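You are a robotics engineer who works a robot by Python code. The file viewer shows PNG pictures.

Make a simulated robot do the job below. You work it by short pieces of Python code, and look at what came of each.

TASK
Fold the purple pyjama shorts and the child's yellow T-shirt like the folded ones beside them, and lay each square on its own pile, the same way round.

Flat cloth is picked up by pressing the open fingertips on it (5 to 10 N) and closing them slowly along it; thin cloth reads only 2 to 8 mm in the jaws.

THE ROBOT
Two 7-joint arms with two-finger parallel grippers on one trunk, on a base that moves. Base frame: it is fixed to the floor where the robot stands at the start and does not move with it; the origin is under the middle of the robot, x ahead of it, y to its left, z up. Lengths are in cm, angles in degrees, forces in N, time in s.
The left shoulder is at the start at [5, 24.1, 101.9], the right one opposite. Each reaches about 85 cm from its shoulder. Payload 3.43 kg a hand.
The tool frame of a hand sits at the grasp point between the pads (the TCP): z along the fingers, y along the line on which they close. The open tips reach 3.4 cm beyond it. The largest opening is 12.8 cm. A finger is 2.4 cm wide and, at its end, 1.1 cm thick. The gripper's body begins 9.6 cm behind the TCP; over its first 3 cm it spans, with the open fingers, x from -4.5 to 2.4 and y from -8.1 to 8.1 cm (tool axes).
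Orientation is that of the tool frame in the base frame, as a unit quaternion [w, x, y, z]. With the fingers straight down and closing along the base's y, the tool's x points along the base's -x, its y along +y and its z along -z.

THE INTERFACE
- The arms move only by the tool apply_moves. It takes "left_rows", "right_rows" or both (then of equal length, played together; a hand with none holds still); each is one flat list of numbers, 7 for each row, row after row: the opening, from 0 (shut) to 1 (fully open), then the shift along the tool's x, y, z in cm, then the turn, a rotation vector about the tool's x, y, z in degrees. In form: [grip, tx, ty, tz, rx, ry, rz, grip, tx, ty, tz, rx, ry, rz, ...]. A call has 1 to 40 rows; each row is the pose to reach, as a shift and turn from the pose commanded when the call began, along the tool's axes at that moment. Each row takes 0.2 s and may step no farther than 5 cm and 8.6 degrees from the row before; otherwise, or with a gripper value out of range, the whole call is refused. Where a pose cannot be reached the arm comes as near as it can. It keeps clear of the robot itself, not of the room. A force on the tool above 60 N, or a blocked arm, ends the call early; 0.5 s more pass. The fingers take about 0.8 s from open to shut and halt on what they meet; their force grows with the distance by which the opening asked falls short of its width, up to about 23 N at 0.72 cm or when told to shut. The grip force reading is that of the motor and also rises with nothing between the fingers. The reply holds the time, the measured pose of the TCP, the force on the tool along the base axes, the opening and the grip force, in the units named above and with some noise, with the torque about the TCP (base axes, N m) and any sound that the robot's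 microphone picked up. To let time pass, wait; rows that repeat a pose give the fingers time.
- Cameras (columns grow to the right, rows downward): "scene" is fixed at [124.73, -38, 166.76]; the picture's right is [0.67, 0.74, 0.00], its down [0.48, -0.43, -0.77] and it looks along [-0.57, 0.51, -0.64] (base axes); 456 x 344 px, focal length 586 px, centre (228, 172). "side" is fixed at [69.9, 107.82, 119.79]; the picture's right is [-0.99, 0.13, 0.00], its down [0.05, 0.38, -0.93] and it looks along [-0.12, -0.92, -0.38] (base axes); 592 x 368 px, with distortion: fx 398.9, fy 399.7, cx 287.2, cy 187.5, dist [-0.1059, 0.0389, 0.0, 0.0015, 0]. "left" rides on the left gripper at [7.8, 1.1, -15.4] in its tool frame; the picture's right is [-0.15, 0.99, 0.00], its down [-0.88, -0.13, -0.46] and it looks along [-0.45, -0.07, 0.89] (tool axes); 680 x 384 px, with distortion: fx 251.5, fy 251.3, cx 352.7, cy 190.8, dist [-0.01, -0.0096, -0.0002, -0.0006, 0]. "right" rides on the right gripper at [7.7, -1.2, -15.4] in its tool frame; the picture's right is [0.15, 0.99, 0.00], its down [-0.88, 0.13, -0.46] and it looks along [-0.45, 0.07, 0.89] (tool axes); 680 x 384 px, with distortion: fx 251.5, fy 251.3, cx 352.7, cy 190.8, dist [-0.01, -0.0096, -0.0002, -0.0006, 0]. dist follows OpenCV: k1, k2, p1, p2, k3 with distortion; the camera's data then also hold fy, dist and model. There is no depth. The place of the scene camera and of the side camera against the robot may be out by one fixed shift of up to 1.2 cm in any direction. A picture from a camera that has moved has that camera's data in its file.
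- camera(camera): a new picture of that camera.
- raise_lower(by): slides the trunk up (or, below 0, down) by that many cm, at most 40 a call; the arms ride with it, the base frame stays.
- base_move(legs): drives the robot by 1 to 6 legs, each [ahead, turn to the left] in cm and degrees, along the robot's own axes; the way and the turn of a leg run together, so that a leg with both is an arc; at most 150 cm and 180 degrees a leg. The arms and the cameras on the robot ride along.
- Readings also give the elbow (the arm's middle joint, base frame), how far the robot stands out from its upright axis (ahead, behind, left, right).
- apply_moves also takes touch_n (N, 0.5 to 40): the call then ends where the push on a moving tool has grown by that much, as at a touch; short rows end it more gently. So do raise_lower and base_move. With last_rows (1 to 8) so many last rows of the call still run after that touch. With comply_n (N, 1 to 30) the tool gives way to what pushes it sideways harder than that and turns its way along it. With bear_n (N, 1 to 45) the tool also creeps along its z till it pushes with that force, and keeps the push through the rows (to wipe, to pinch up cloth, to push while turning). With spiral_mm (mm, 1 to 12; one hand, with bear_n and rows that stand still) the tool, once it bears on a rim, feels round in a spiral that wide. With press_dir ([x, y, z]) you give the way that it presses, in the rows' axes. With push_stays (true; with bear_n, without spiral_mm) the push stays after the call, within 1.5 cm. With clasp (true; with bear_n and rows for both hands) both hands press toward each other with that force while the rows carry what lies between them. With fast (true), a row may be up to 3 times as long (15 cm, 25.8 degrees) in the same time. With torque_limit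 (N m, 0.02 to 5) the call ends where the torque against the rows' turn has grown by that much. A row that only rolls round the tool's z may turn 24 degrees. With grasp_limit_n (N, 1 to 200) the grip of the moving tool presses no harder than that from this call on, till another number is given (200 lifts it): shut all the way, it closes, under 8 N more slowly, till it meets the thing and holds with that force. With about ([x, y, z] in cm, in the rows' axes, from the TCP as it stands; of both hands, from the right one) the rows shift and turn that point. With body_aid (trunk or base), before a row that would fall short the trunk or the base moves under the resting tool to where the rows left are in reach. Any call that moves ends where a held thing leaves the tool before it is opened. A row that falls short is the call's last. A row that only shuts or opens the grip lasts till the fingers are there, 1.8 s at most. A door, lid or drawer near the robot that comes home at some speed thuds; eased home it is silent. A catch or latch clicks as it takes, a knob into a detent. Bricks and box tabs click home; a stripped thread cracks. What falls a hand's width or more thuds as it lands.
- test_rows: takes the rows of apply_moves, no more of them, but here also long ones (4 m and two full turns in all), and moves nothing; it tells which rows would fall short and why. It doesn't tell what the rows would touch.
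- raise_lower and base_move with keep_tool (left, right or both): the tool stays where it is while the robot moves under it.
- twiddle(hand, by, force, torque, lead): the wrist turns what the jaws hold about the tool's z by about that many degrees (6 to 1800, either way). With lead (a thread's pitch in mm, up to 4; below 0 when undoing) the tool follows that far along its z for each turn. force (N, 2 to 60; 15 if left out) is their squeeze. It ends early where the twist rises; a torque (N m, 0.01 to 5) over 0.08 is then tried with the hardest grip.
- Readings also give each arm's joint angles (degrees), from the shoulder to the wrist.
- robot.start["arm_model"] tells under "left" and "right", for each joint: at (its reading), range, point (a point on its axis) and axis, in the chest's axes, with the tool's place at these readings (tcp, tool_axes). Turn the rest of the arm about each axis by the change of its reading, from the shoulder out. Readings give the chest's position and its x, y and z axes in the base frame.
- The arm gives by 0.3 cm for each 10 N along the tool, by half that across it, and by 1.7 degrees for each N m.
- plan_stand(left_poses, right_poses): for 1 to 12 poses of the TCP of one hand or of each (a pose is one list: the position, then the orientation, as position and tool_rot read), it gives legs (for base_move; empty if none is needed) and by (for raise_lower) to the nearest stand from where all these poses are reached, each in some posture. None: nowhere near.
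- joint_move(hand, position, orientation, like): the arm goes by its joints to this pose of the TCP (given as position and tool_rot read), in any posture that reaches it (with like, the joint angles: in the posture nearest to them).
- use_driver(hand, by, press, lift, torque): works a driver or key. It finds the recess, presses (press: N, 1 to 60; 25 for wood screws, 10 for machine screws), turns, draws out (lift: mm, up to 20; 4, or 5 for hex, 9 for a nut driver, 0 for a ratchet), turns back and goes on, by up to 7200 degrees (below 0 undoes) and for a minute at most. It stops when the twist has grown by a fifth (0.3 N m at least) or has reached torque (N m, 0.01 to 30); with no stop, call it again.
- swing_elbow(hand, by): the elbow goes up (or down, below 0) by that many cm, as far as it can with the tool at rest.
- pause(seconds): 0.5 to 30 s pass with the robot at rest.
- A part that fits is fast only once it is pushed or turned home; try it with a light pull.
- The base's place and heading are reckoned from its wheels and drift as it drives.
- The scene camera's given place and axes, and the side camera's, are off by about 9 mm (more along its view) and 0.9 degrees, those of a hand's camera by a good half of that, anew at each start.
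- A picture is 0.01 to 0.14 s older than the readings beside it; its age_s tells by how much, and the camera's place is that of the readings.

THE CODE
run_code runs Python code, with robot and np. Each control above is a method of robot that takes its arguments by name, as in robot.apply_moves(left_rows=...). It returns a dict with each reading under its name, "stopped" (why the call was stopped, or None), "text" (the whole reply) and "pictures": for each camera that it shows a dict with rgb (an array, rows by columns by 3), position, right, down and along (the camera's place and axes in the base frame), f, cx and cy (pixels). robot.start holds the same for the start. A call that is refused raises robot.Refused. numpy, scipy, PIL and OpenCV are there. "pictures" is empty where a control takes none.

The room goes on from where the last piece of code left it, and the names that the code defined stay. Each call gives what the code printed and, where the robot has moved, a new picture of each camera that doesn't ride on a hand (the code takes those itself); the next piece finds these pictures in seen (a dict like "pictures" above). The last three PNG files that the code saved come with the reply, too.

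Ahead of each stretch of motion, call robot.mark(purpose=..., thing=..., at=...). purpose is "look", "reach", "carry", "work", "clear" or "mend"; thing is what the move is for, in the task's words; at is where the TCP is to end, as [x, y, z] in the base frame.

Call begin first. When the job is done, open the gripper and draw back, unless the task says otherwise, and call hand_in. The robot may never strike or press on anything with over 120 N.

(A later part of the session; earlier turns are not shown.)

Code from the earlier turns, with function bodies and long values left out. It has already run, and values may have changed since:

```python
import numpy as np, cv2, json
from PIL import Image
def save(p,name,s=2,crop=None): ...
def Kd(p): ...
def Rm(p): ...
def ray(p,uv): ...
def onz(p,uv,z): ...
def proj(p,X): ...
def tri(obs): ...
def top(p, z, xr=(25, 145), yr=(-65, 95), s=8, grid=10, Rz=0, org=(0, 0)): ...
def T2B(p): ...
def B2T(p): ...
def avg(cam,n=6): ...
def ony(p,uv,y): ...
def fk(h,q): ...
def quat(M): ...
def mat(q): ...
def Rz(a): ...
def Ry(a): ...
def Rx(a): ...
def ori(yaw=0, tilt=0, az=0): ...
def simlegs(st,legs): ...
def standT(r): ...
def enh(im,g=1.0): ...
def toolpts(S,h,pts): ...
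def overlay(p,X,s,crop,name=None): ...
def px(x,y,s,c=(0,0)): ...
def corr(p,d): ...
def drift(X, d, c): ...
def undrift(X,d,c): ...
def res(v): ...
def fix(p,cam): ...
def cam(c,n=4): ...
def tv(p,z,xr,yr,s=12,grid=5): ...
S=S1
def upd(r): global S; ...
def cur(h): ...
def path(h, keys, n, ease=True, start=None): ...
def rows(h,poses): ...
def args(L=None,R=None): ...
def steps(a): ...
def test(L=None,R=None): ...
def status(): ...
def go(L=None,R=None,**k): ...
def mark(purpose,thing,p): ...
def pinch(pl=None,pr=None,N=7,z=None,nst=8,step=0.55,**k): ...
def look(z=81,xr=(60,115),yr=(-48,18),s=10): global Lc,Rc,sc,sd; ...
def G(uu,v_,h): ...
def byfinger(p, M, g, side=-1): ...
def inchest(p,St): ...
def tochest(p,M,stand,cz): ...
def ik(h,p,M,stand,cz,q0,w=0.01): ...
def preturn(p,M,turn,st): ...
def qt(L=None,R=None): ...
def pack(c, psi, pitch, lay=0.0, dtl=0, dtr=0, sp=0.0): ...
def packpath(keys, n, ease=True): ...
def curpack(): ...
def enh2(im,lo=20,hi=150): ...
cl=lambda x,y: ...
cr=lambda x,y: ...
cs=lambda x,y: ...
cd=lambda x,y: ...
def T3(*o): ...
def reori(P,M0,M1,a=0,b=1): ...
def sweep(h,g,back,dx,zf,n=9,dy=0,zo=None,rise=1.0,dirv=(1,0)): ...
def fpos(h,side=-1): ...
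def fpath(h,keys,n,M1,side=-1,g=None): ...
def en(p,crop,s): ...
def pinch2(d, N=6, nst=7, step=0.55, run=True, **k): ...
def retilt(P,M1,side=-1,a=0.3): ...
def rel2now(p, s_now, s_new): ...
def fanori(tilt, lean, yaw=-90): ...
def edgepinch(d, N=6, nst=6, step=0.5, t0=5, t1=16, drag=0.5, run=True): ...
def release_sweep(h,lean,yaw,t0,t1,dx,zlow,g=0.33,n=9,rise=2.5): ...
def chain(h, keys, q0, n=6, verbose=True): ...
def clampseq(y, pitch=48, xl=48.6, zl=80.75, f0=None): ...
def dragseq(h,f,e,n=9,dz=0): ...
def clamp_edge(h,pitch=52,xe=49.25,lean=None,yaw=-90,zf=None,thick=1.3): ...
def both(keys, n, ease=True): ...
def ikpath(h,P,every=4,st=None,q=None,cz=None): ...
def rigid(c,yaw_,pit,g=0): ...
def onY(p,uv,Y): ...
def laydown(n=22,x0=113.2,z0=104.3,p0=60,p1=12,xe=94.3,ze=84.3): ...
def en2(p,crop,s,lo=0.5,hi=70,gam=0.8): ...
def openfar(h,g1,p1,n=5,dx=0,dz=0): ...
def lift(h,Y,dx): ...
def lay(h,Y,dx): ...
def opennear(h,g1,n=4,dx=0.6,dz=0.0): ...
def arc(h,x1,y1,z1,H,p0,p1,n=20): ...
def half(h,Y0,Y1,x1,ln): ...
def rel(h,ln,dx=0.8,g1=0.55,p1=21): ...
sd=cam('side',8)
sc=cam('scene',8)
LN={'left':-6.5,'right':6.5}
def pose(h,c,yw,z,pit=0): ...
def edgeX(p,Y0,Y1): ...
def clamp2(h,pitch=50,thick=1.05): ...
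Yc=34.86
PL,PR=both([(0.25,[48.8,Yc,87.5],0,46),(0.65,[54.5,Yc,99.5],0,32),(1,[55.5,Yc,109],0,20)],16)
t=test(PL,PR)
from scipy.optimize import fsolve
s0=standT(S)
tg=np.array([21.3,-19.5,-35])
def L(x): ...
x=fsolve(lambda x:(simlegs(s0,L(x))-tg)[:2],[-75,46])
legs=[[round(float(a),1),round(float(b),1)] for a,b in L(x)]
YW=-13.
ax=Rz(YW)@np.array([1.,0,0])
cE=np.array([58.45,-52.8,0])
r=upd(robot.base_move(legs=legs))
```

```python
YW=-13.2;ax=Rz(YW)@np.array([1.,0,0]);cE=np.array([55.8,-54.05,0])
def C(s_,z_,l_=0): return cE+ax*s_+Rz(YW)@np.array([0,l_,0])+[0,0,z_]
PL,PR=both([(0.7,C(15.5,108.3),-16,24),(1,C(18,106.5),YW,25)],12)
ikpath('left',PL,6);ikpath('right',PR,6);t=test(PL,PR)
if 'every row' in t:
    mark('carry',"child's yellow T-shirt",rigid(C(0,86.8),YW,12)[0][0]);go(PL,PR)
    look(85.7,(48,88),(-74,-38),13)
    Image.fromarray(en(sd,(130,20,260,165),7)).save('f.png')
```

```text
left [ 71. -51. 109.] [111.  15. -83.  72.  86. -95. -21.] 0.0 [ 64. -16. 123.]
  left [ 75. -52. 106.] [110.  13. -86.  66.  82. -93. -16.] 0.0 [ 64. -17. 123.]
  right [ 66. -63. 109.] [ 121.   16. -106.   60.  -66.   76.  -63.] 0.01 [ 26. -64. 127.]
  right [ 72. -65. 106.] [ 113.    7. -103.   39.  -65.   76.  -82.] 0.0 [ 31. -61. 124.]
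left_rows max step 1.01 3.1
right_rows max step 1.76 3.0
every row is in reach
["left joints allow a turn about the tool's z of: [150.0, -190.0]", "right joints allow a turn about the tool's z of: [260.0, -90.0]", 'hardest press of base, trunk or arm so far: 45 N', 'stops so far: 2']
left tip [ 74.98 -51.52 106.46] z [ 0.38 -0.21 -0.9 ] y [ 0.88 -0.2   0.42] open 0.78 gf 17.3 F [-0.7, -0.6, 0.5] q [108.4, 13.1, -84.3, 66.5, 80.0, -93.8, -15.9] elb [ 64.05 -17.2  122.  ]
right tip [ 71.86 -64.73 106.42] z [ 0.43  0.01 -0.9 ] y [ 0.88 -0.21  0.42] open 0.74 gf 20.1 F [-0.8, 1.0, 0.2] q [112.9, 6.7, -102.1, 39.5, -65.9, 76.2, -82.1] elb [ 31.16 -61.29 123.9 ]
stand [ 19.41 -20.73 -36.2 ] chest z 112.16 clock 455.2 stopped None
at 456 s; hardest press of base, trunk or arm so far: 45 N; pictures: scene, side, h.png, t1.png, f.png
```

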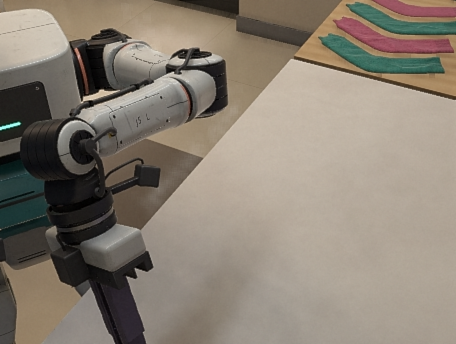

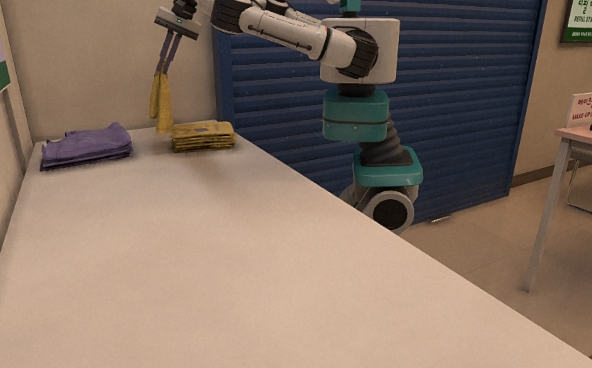

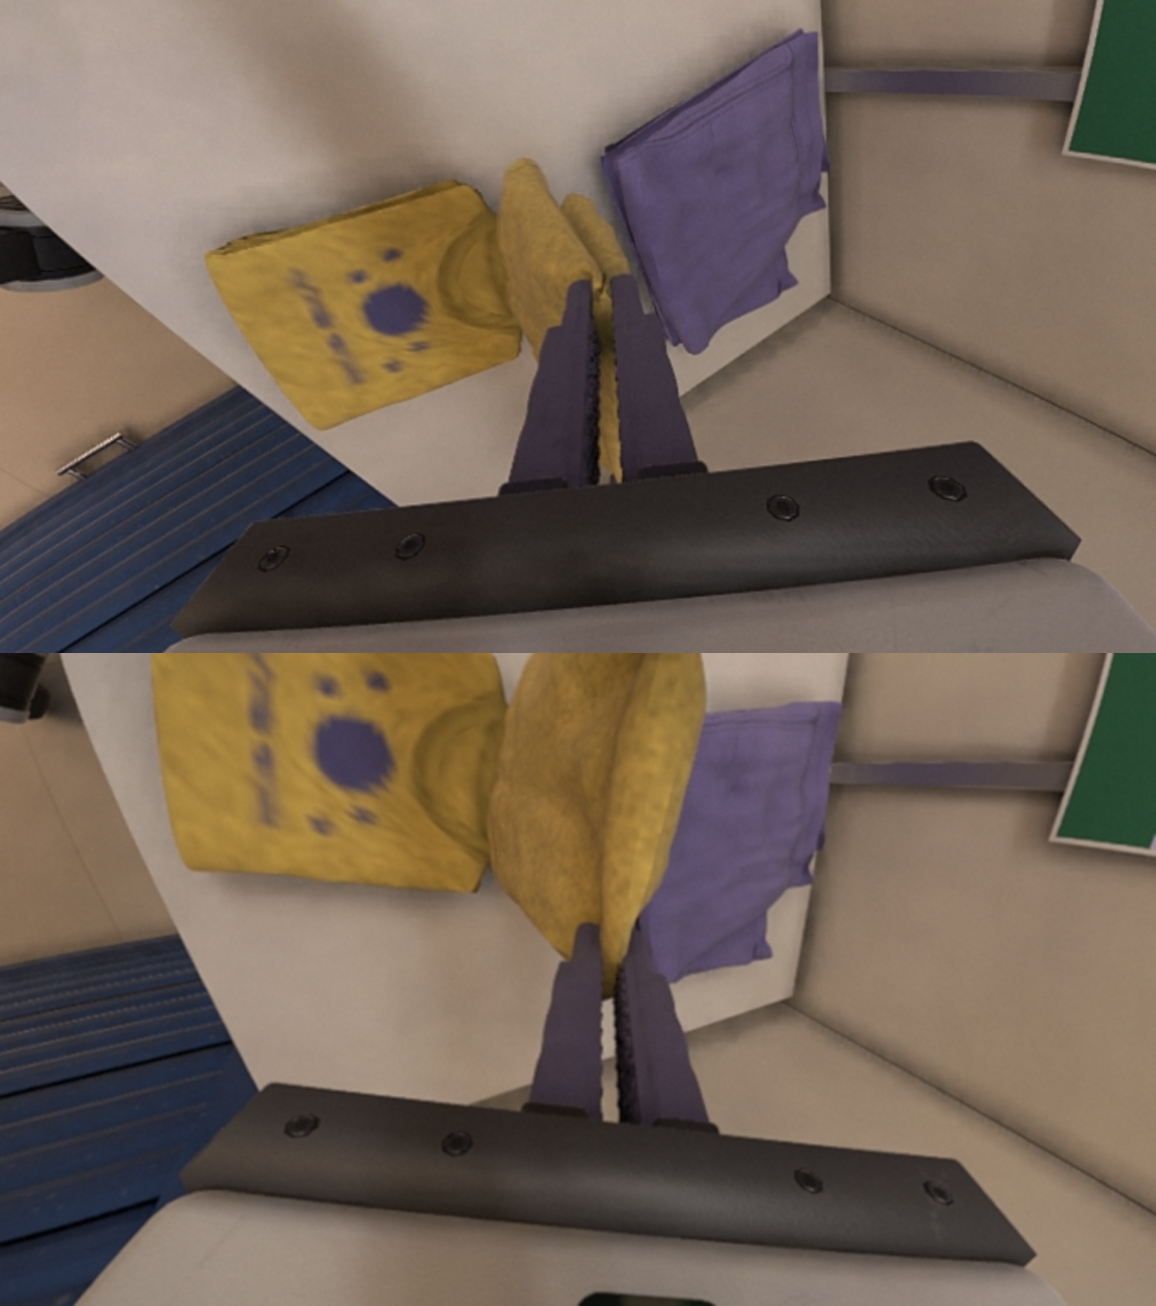

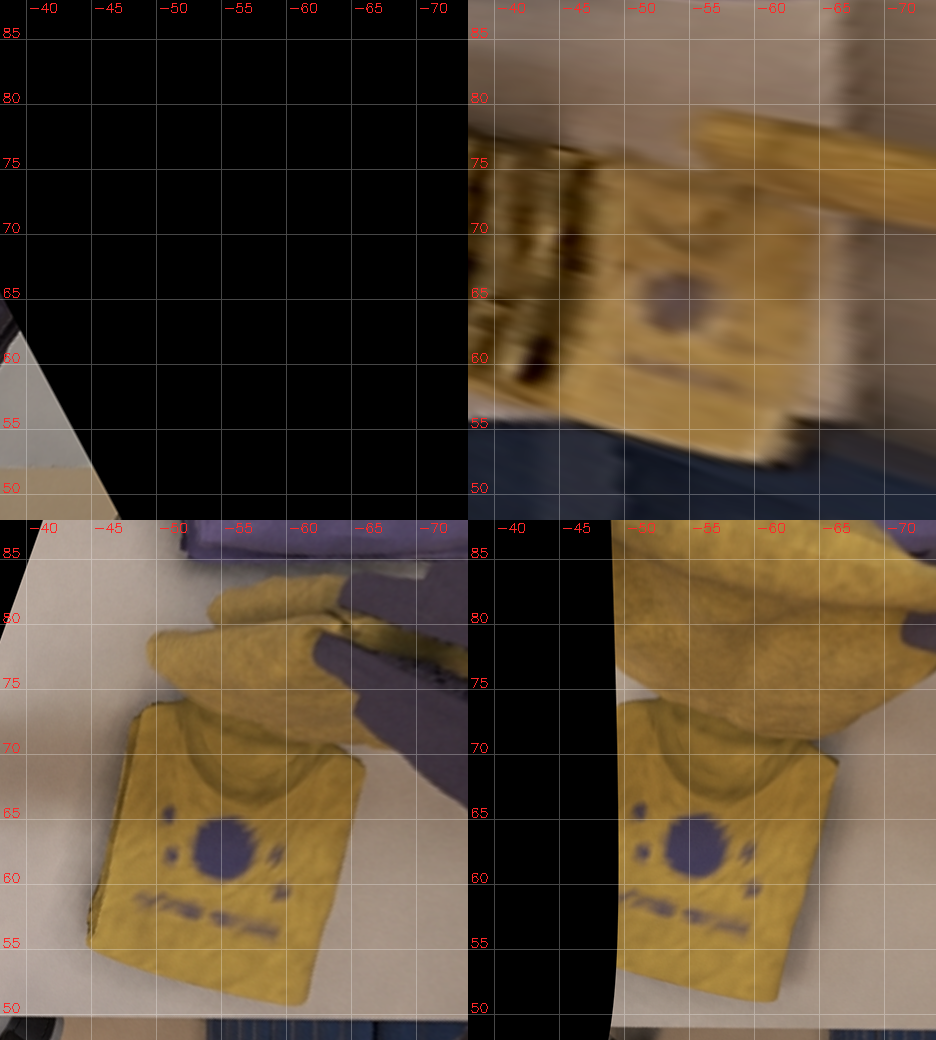

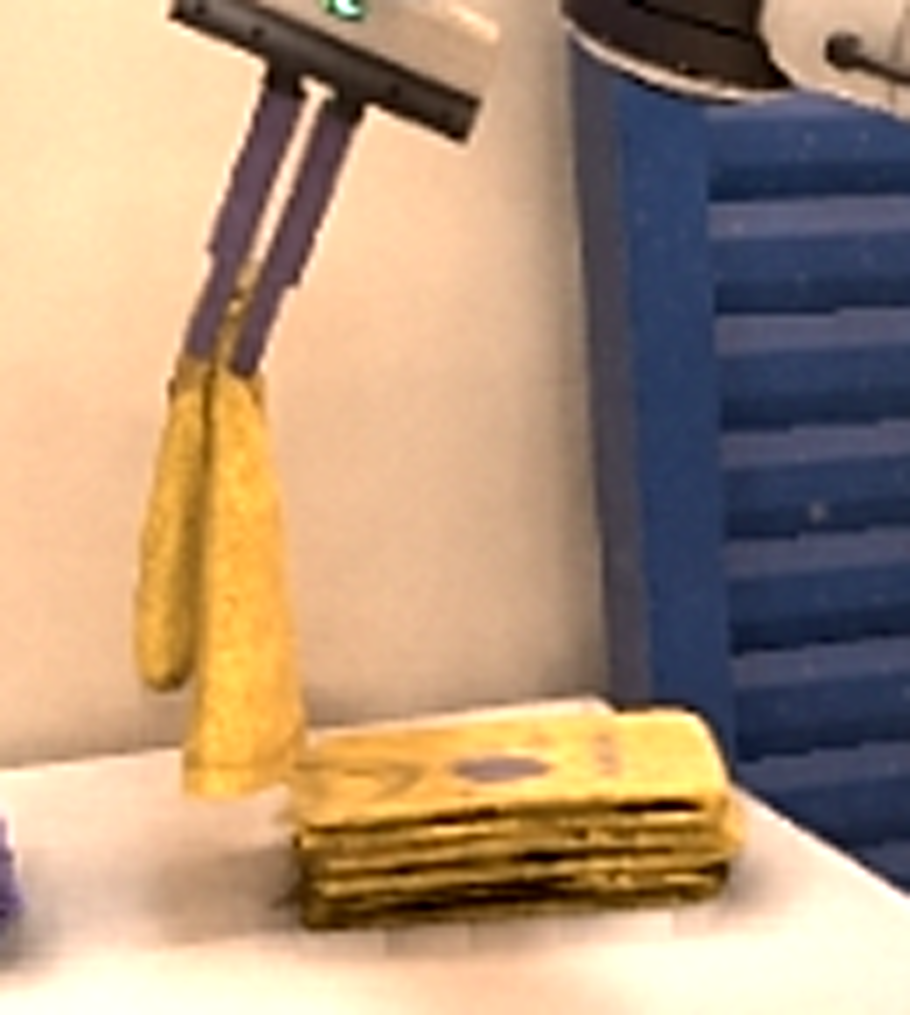

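```python
PL,PR=both([(0.14,C(18.5,103.6),YW,26),(0.28,C(15.8,100.8),YW,24),(0.58,C(9,95),YW,19),(0.85,C(3,89.8),YW,14),(1,C(0,87.0),YW,12)],24)
ikpath('left',PL,6);ikpath('right',PR,6);t=test(PL,PR)
if 'every row' in t:
    go(PL,PR)
    look(87,(46,82),(-72,-38),14)
    Image.fromarray(en(sd,(150,85,260,165),10)).save('f.png')
```

```text
left [ 74. -51. 102.] [105.  15. -86.  72.  78. -91. -12.] 0.0 [ 65. -17. 120.]
  left [ 68. -50.  97.] [100.  17. -87.  86.  79. -91.  -0.] 0.0 [ 66. -16. 118.]
  left [ 61. -48.  91.] [ 95.  17. -87.  96.  79. -90.  10.] 0.0 [ 66. -16. 115.]
  left [ 57. -47.  87.] [ 91.  17. -89. 101.  78. -88.  16.] 0.0 [ 66. -16. 113.]
  right [ 71. -65. 102.] [ 110.   11. -103.   49.  -68.   71.  -78.] 0.0 [ 30. -64. 122.]
  right [ 65. -63.  97.] [ 111.   23. -108.   72.  -71.   66.  -67.] 0.0 [ 25. -68. 122.]
  right [ 58. -62.  91.] [ 110.   30. -112.   88.  -74.   64.  -60.] 0.0 [ 22. -70. 121.]
  right [ 54. -61.  87.] [ 109.   34. -115.   96.  -76.   62.  -57.] 0.0 [ 20. -71. 120.]
left_rows max step 1.49 0.9
right_rows max step 1.49 0.9
every row is in reach
["left joints allow a turn about the tool's z of: [190.0, -160.0]", "right joints allow a turn about the tool's z of: [240.0, -110.0]", 'hardest press of base, trunk or arm so far: 45 N', 'stops so far: 2']
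left tip [ 57.57 -47.42  87.35] z [ 0.19 -0.17 -0.97] y [ 0.95 -0.22  0.22] open 0.81 gf 18.7 F [2.4, 0.9, 9.8] q [92.2, 17.1, -90.2, 101.6, 77.9, -87.3, 17.4] elb [ 66.23 -16.17 113.3 ]
right tip [ 54.45 -60.71  87.37] z [ 0.24  0.06 -0.97] y [ 0.95 -0.22  0.22] open 0.74 gf 20.5 F [4.2, 3.6, 4.6] q [110.7, 33.8, -115.9, 96.5, -75.6, 60.7, -56.5] elb [ 20.17 -70.63 120.8 ]
stand [ 19.42 -20.73 -36.1 ] chest z 112.14 clock 461.5 stopped None
at 464 s; hardest press of base, trunk or arm so far: 45 N; pictures: scene, side, h.png, t1.png, f.png
```

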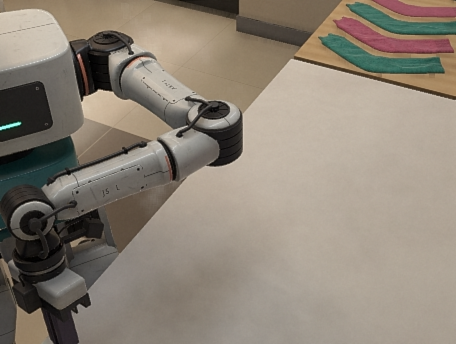

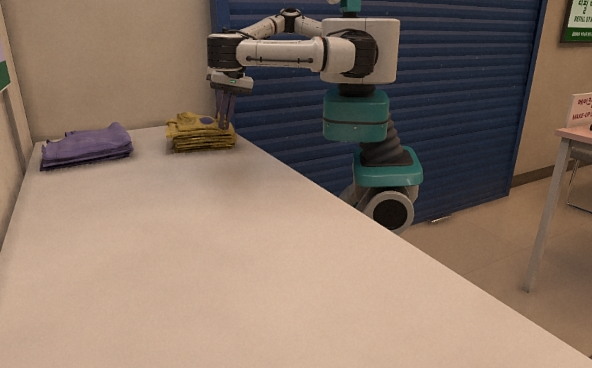

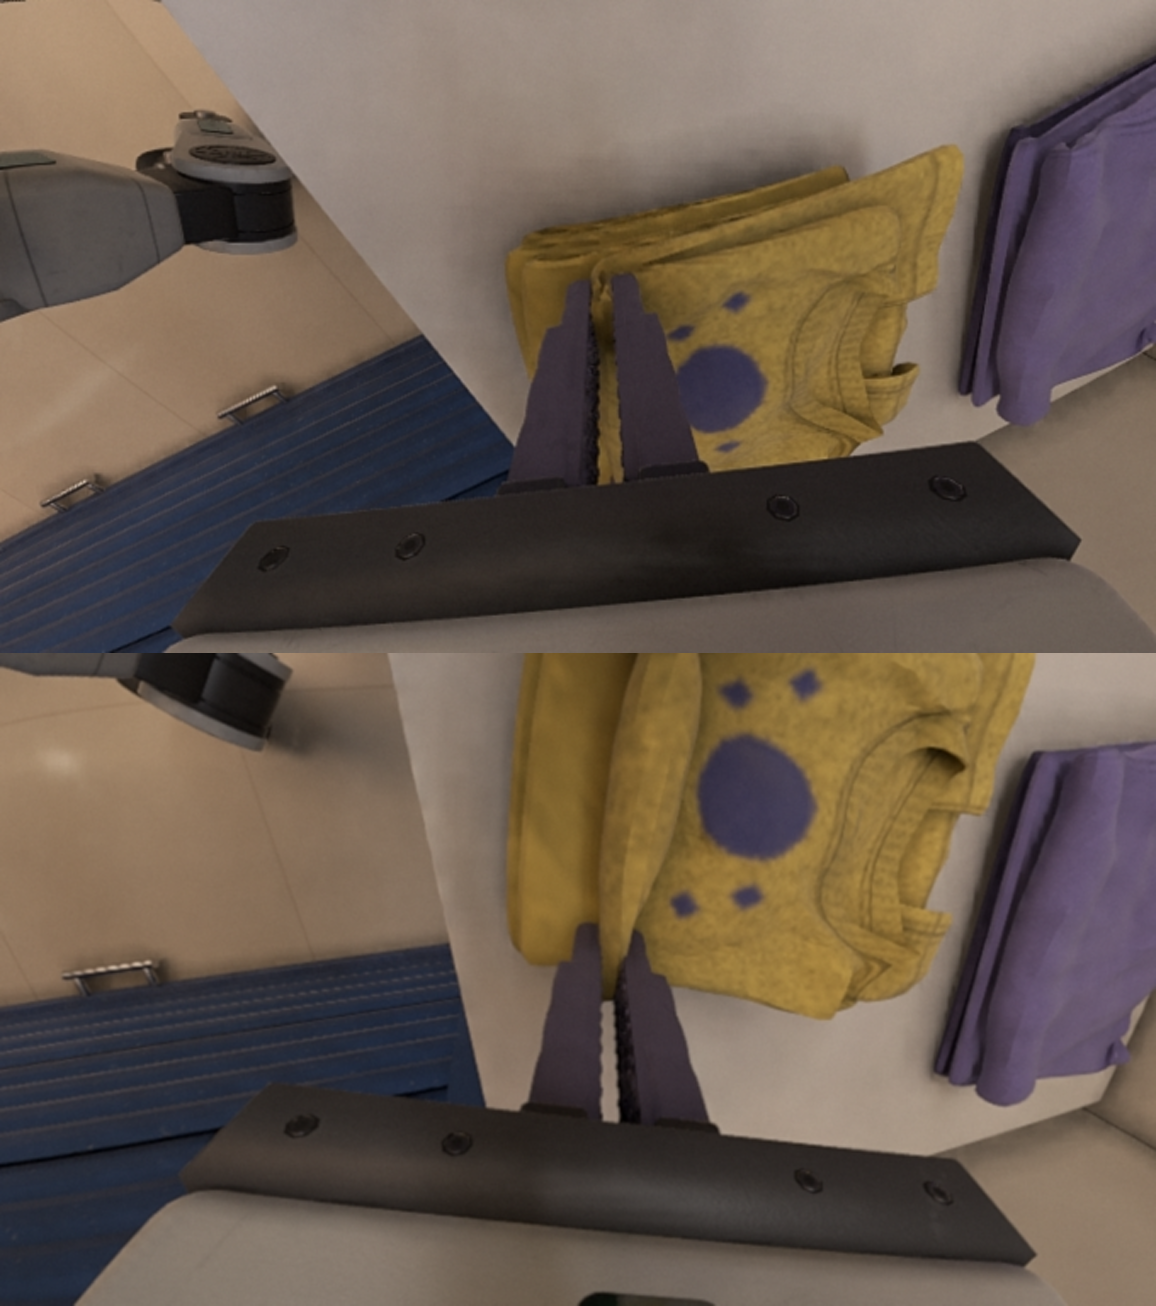

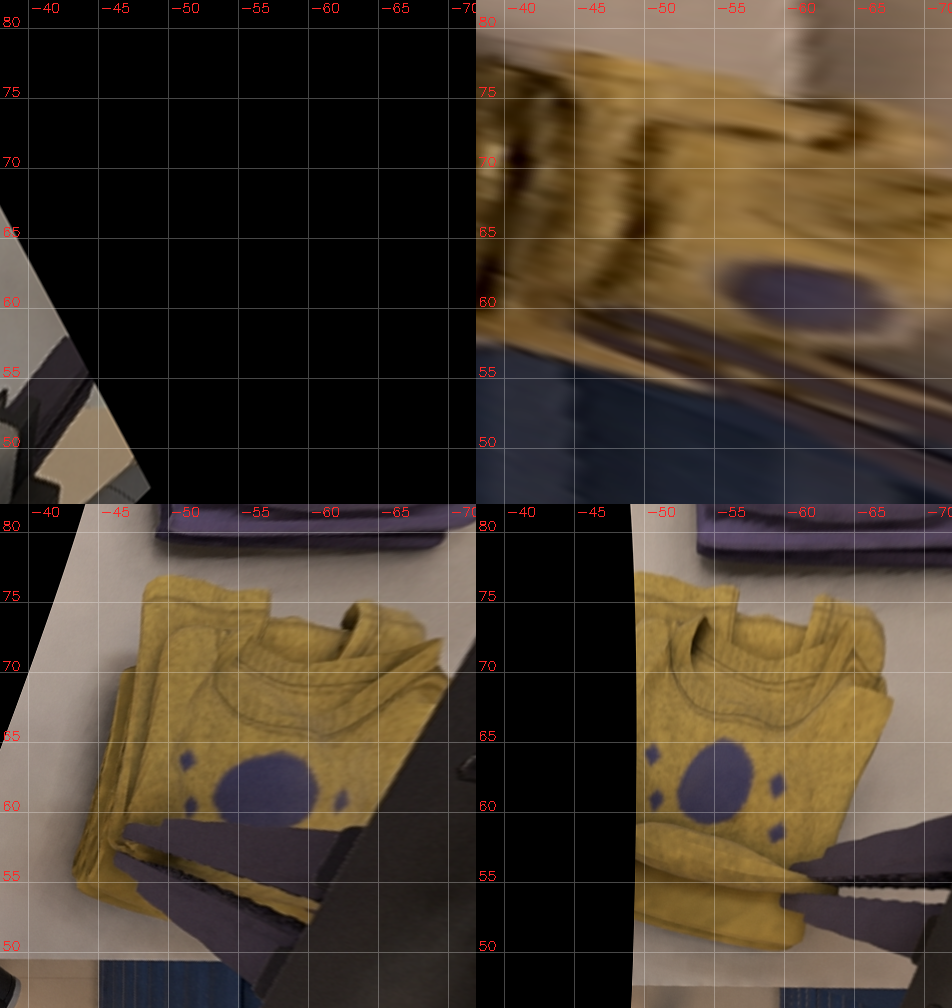

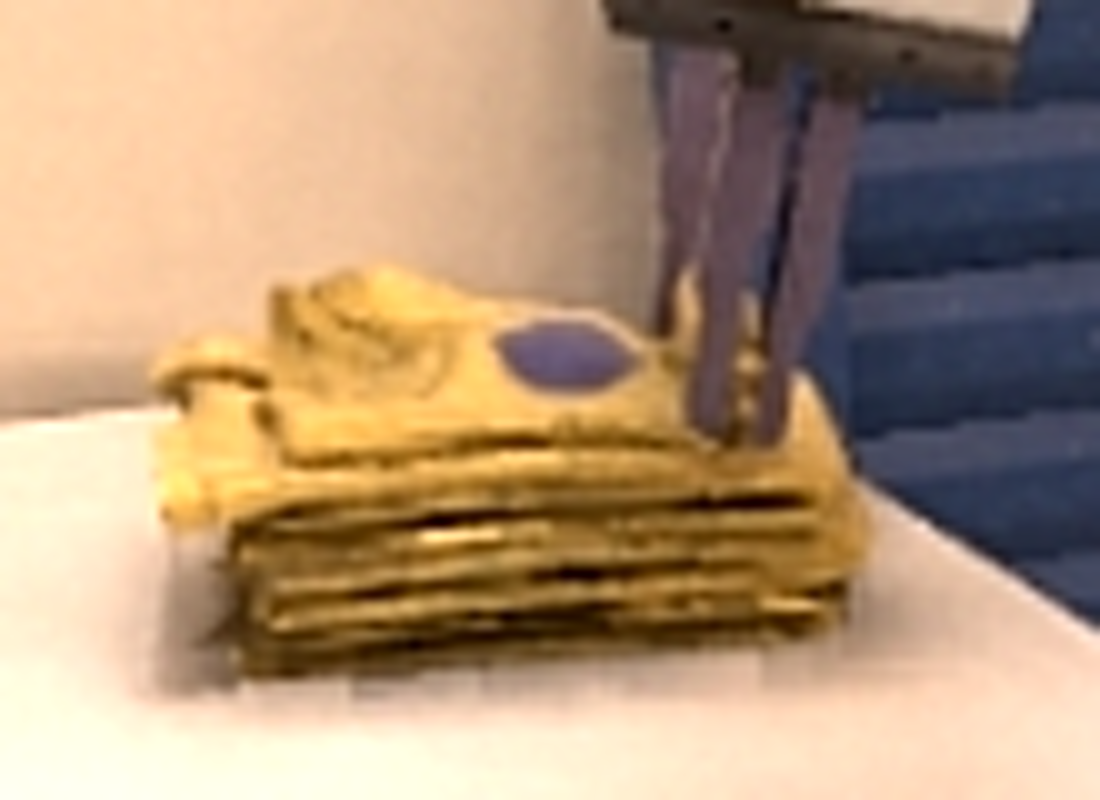

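```python
def openfar2(h,g1=0.5,p1=1,n=6):
    p,M=cur(h);g0=S[h+'_opening']/12.8;f0=p+g0*6.4*M[:,1]
    out=[(p+[0,0,0.25],fanori(10,LN[h],-90+YW),0)]
    for i in range(n):
        u=(i+1)/n;gi=g0+(g1-g0)*u;Mi=fanori(10+(p1-10)*min(1,1.5*u),LN[h],-90+YW)
        out.append((byfinger(f0-ax*0.3*u+[0,0,0.25+0.45*u],Mi,gi,1),Mi,gi))
    return out+[out[-1]]
PL=openfar2('left');PR=openfar2('right');ikpath('right',PR,4);t=test(PL,PR)
if 'every row' in t:
    mark('clear',"child's yellow T-shirt",PL[-1][0]);go(PL,PR)
    look(87.5,(46,82),(-72,-38),14)
    Image.fromarray(en(sd,(150,85,260,165),10)).save('f.png')
```

```text
right [ 53. -60.  88.] [ 110.   30. -115.   89.  -68.   71.  -61.] 0.0 [ 22. -70. 121.]
  right [ 51. -60.  88.] [ 111.   31. -115.   90.  -66.   72.  -61.] 0.0 [ 22. -70. 121.]
left_rows max step 0.52 2.8
right_rows max step 0.53 2.7
every row is in reach
["left joints allow a turn about the tool's z of: [180.0, -160.0]", "right joints allow a turn about the tool's z of: [250.0, -110.0]", 'hardest press of base, trunk or arm so far: 45 N', 'stops so far: 2']
left tip [ 54.37 -46.63  87.75] z [-0.02 -0.1  -0.99] y [ 0.97 -0.23  0.01] open 6.42 gf 0.3 F [-0.1, 0.5, -0.4] q [90.7, 17.3, -86.6, 97.0, 89.5, -87.7, 12.6] elb [ 66.26 -16.08 112.6 ]
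right tip [ 51.26 -59.97  87.78] z [ 0.03  0.1  -0.99] y [ 0.97 -0.23  0.01] open 6.45 gf 0.4 F [1.4, 1.2, 0.0] q [110.6, 30.2, -115.2, 90.3, -66.5, 72.5, -60.8] elb [ 21.87 -69.75 121.1 ]
stand [ 19.41 -20.73 -36.2 ] chest z 112.16 clock 467.5 stopped None
at 468 s; hardest press of base, trunk or arm so far: 45 N; pictures: scene, side, h.png, t1.png, f.png
```

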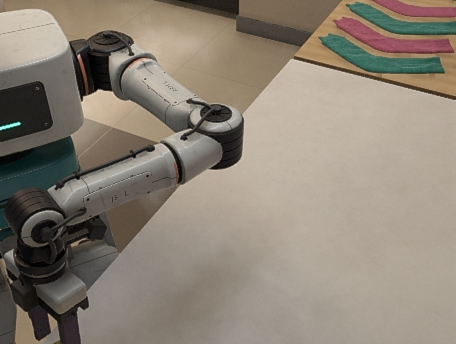

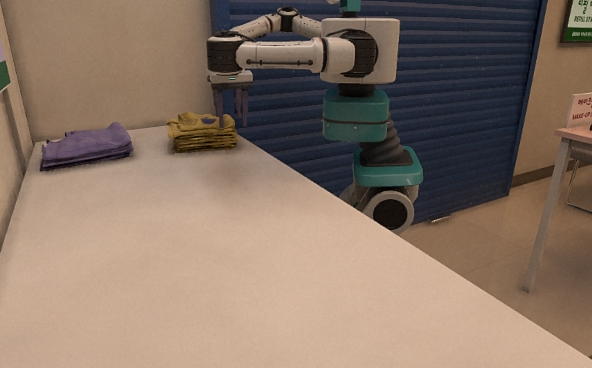

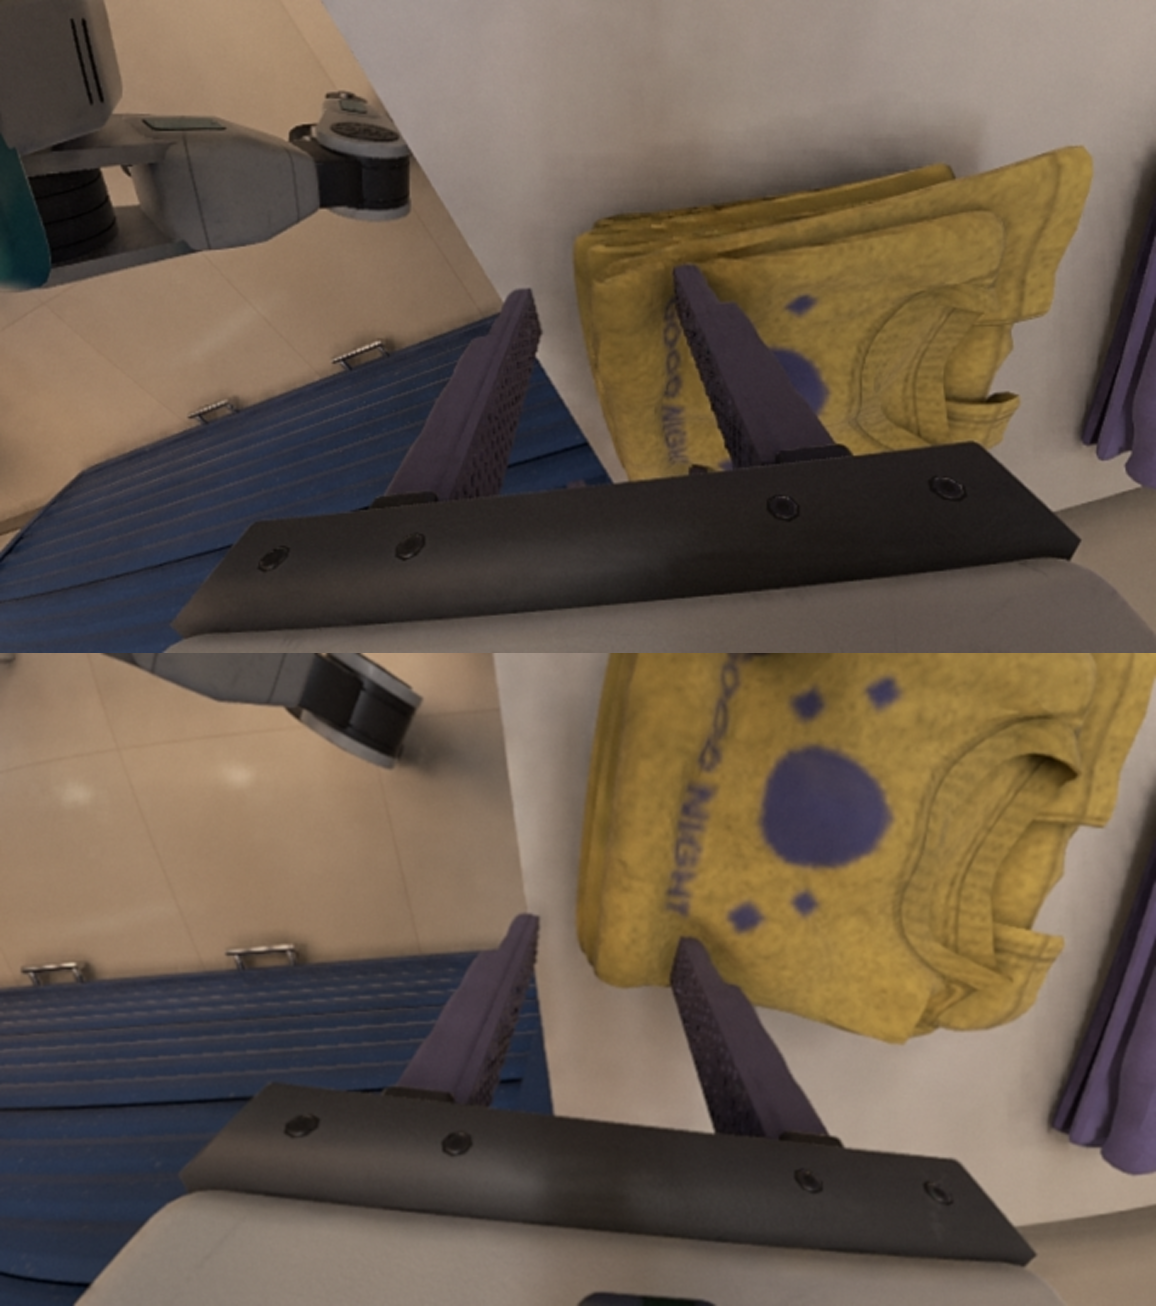

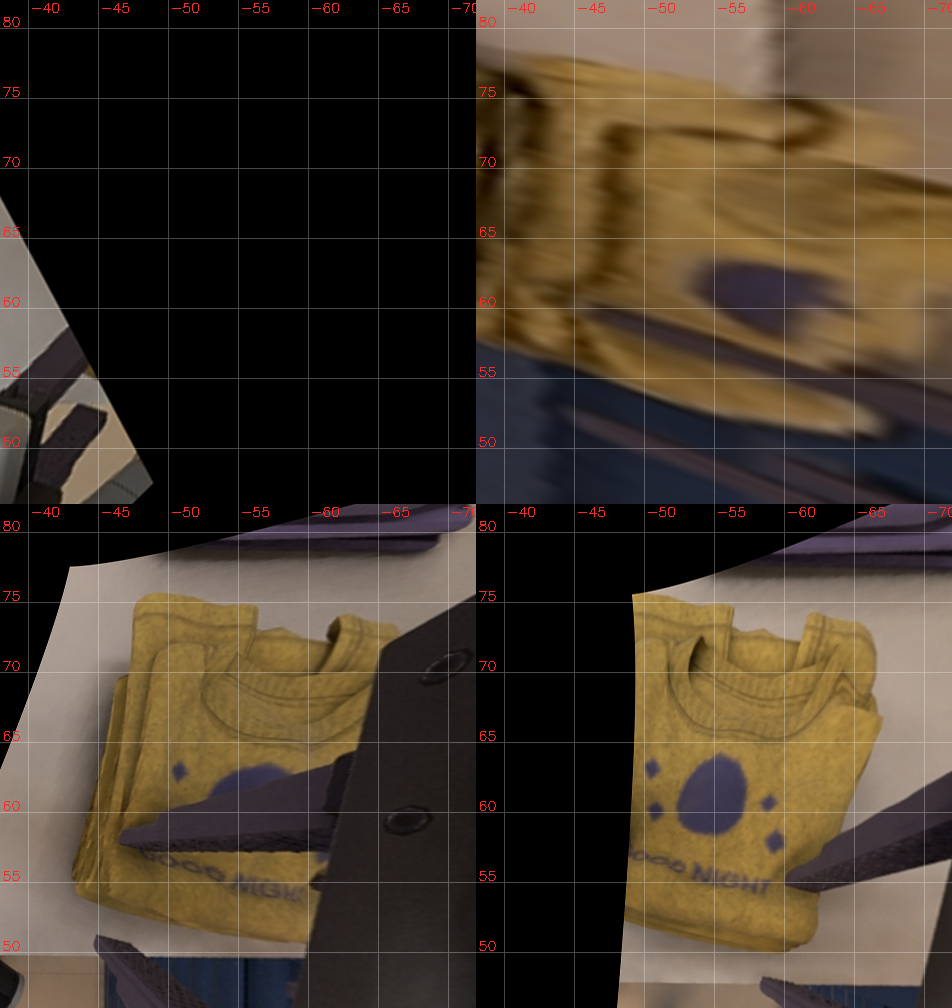

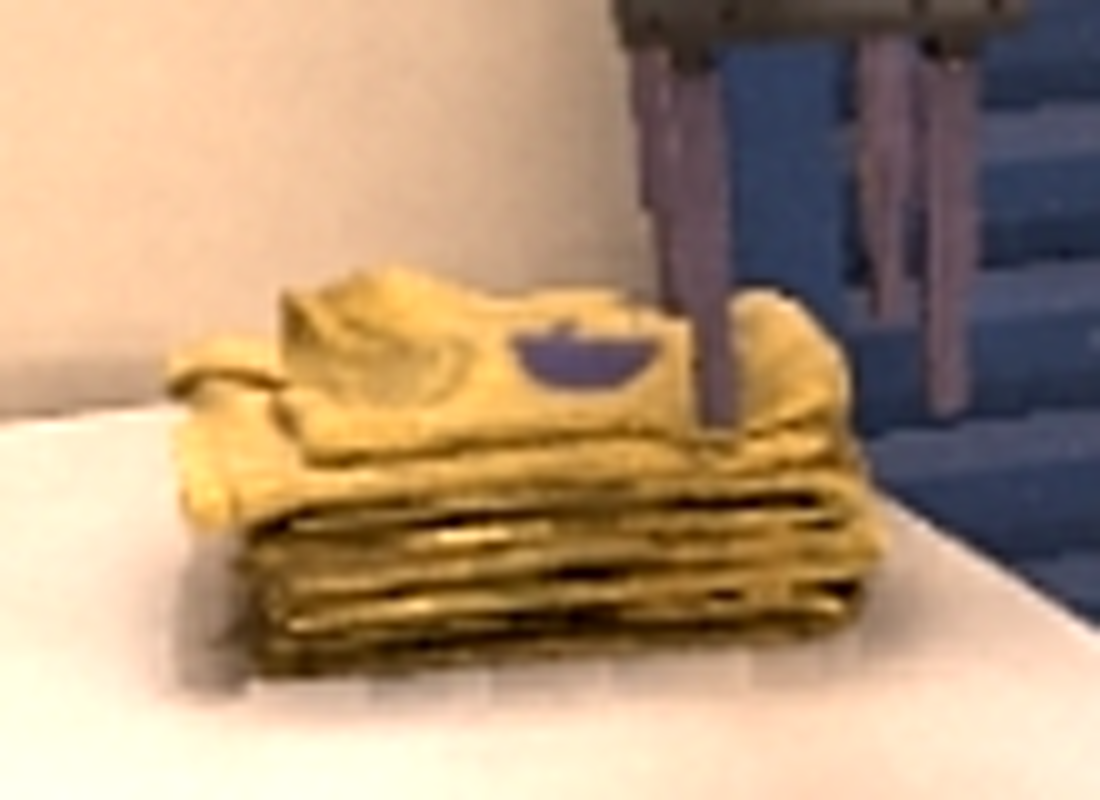

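```python
pl,Ml=cur('left');pr,Mr=cur('right')
PL=path('left',[(0.4,pl+[0,0,5.5],None,0.5),(1,pl+[4,4,14],fanori(8,-8,-90+YW),0.5)],8)
PR=path('right',[(0.4,pr+[0,0,5.5],None,0.5),(1,pr+[4,-0.5,14],fanori(8,4,-90+YW),0.5)],8)
ikpath('right',PR,4);t=test(PL,PR)
if 'every row' in t:
    mark('clear',"child's yellow T-shirt",PL[-1][0]);go(PL,PR)
    look(88,(46,82),(-72,-38),14)
    sd=cam('side',10);Image.fromarray(en(sd,(150,85,260,165),10)).save('f.png')
```

```text
right [ 51. -60.  95.] [ 117.   30. -112.   89.  -62.   79.  -61.] 0.0 [ 21. -69. 124.]
  right [ 55. -60. 102.] [ 122.   26. -108.   81.  -62.   83.  -63.] 0.0 [ 22. -67. 127.]
left_rows max step 2.49 2.0
right_rows max step 2.22 2.0
every row is in reach
["left joints allow a turn about the tool's z of: [180.0, -160.0]", "right joints allow a turn about the tool's z of: [250.0, -110.0]", 'hardest press of base, trunk or arm so far: 45 N', 'stops so far: 2']
left tip [ 58.32 -42.62 101.74] z [ 0.11 -0.16 -0.98] y [ 0.96 -0.22  0.14] open 6.42 gf 0.1 F [0.8, 0.6, 0.4] q [103.5, 24.5, -76.6, 101.6, 96.6, -100.0, 11.4] elb [ 66.83 -11.82 119.5 ]
right tip [ 55.17 -60.53 101.71] z [ 0.15  0.04 -0.99] y [ 0.96 -0.23  0.13] open 6.45 gf 0.0 F [2.7, 2.5, -1.3] q [121.4, 26.6, -108.1, 81.4, -61.9, 82.7, -62.6] elb [ 21.76 -67.38 126.6 ]
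stand [ 19.41 -20.73 -36.2 ] chest z 112.23 clock 470.2 stopped None
at 470 s; hardest press of base, trunk or arm so far: 45 N; pictures: scene, side, h.png, t1.png, f.png
```

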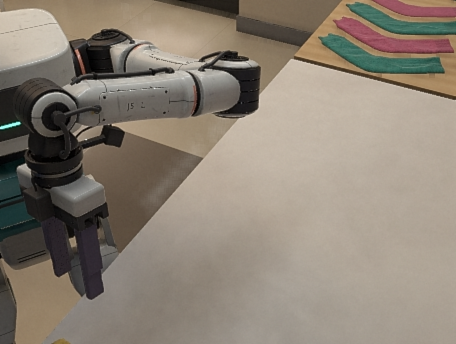

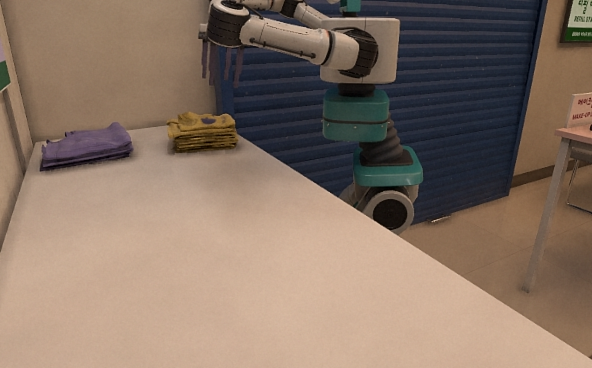

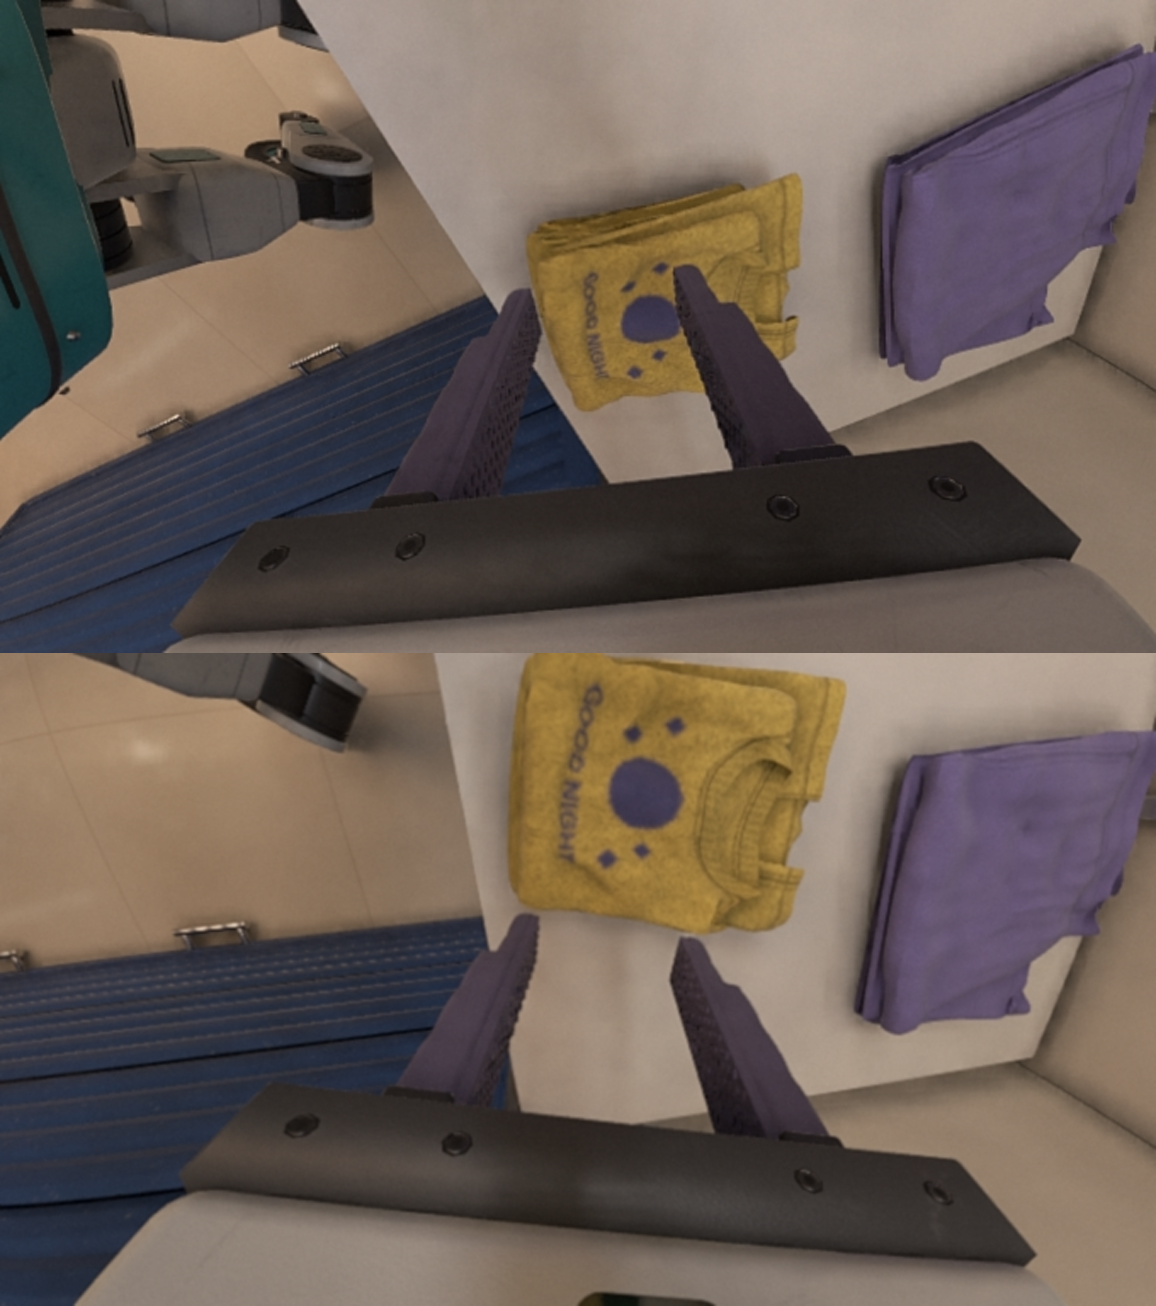

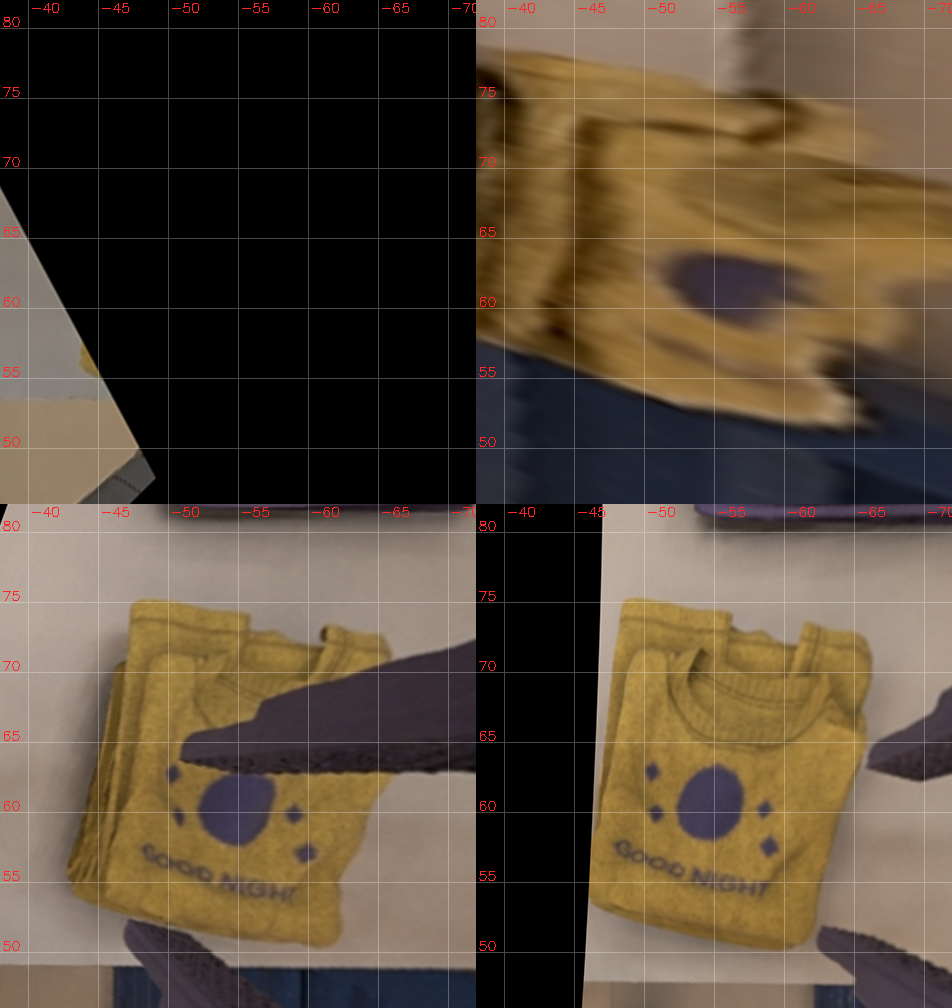

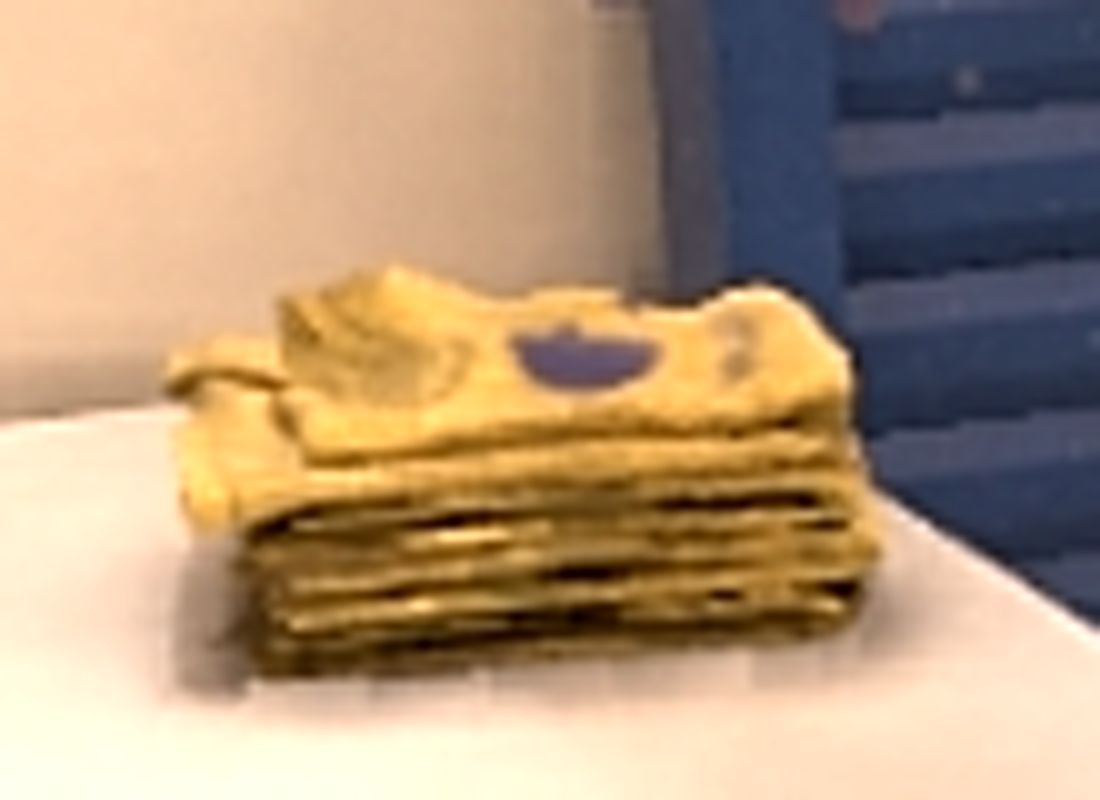

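```python
Lc=cam('left',10);Rc=cam('right',10)
Image.fromarray(en2(Rc,(290,0,510,180),6,hi=97,gam=1.2)).save('a.png')
Image.fromarray(en2(Lc,(295,90,485,250),6,hi=97,gam=1.2)).save('b.png')
print(B2T(Lc['position']),B2T(Rc['position']))
```

```text
[ 59.23 -32.22 118.86] [ 52.79 -53.48 120.41]
at 470 s; hardest press of base, trunk or arm so far: 45 N; pictures: a.png, b.png
```

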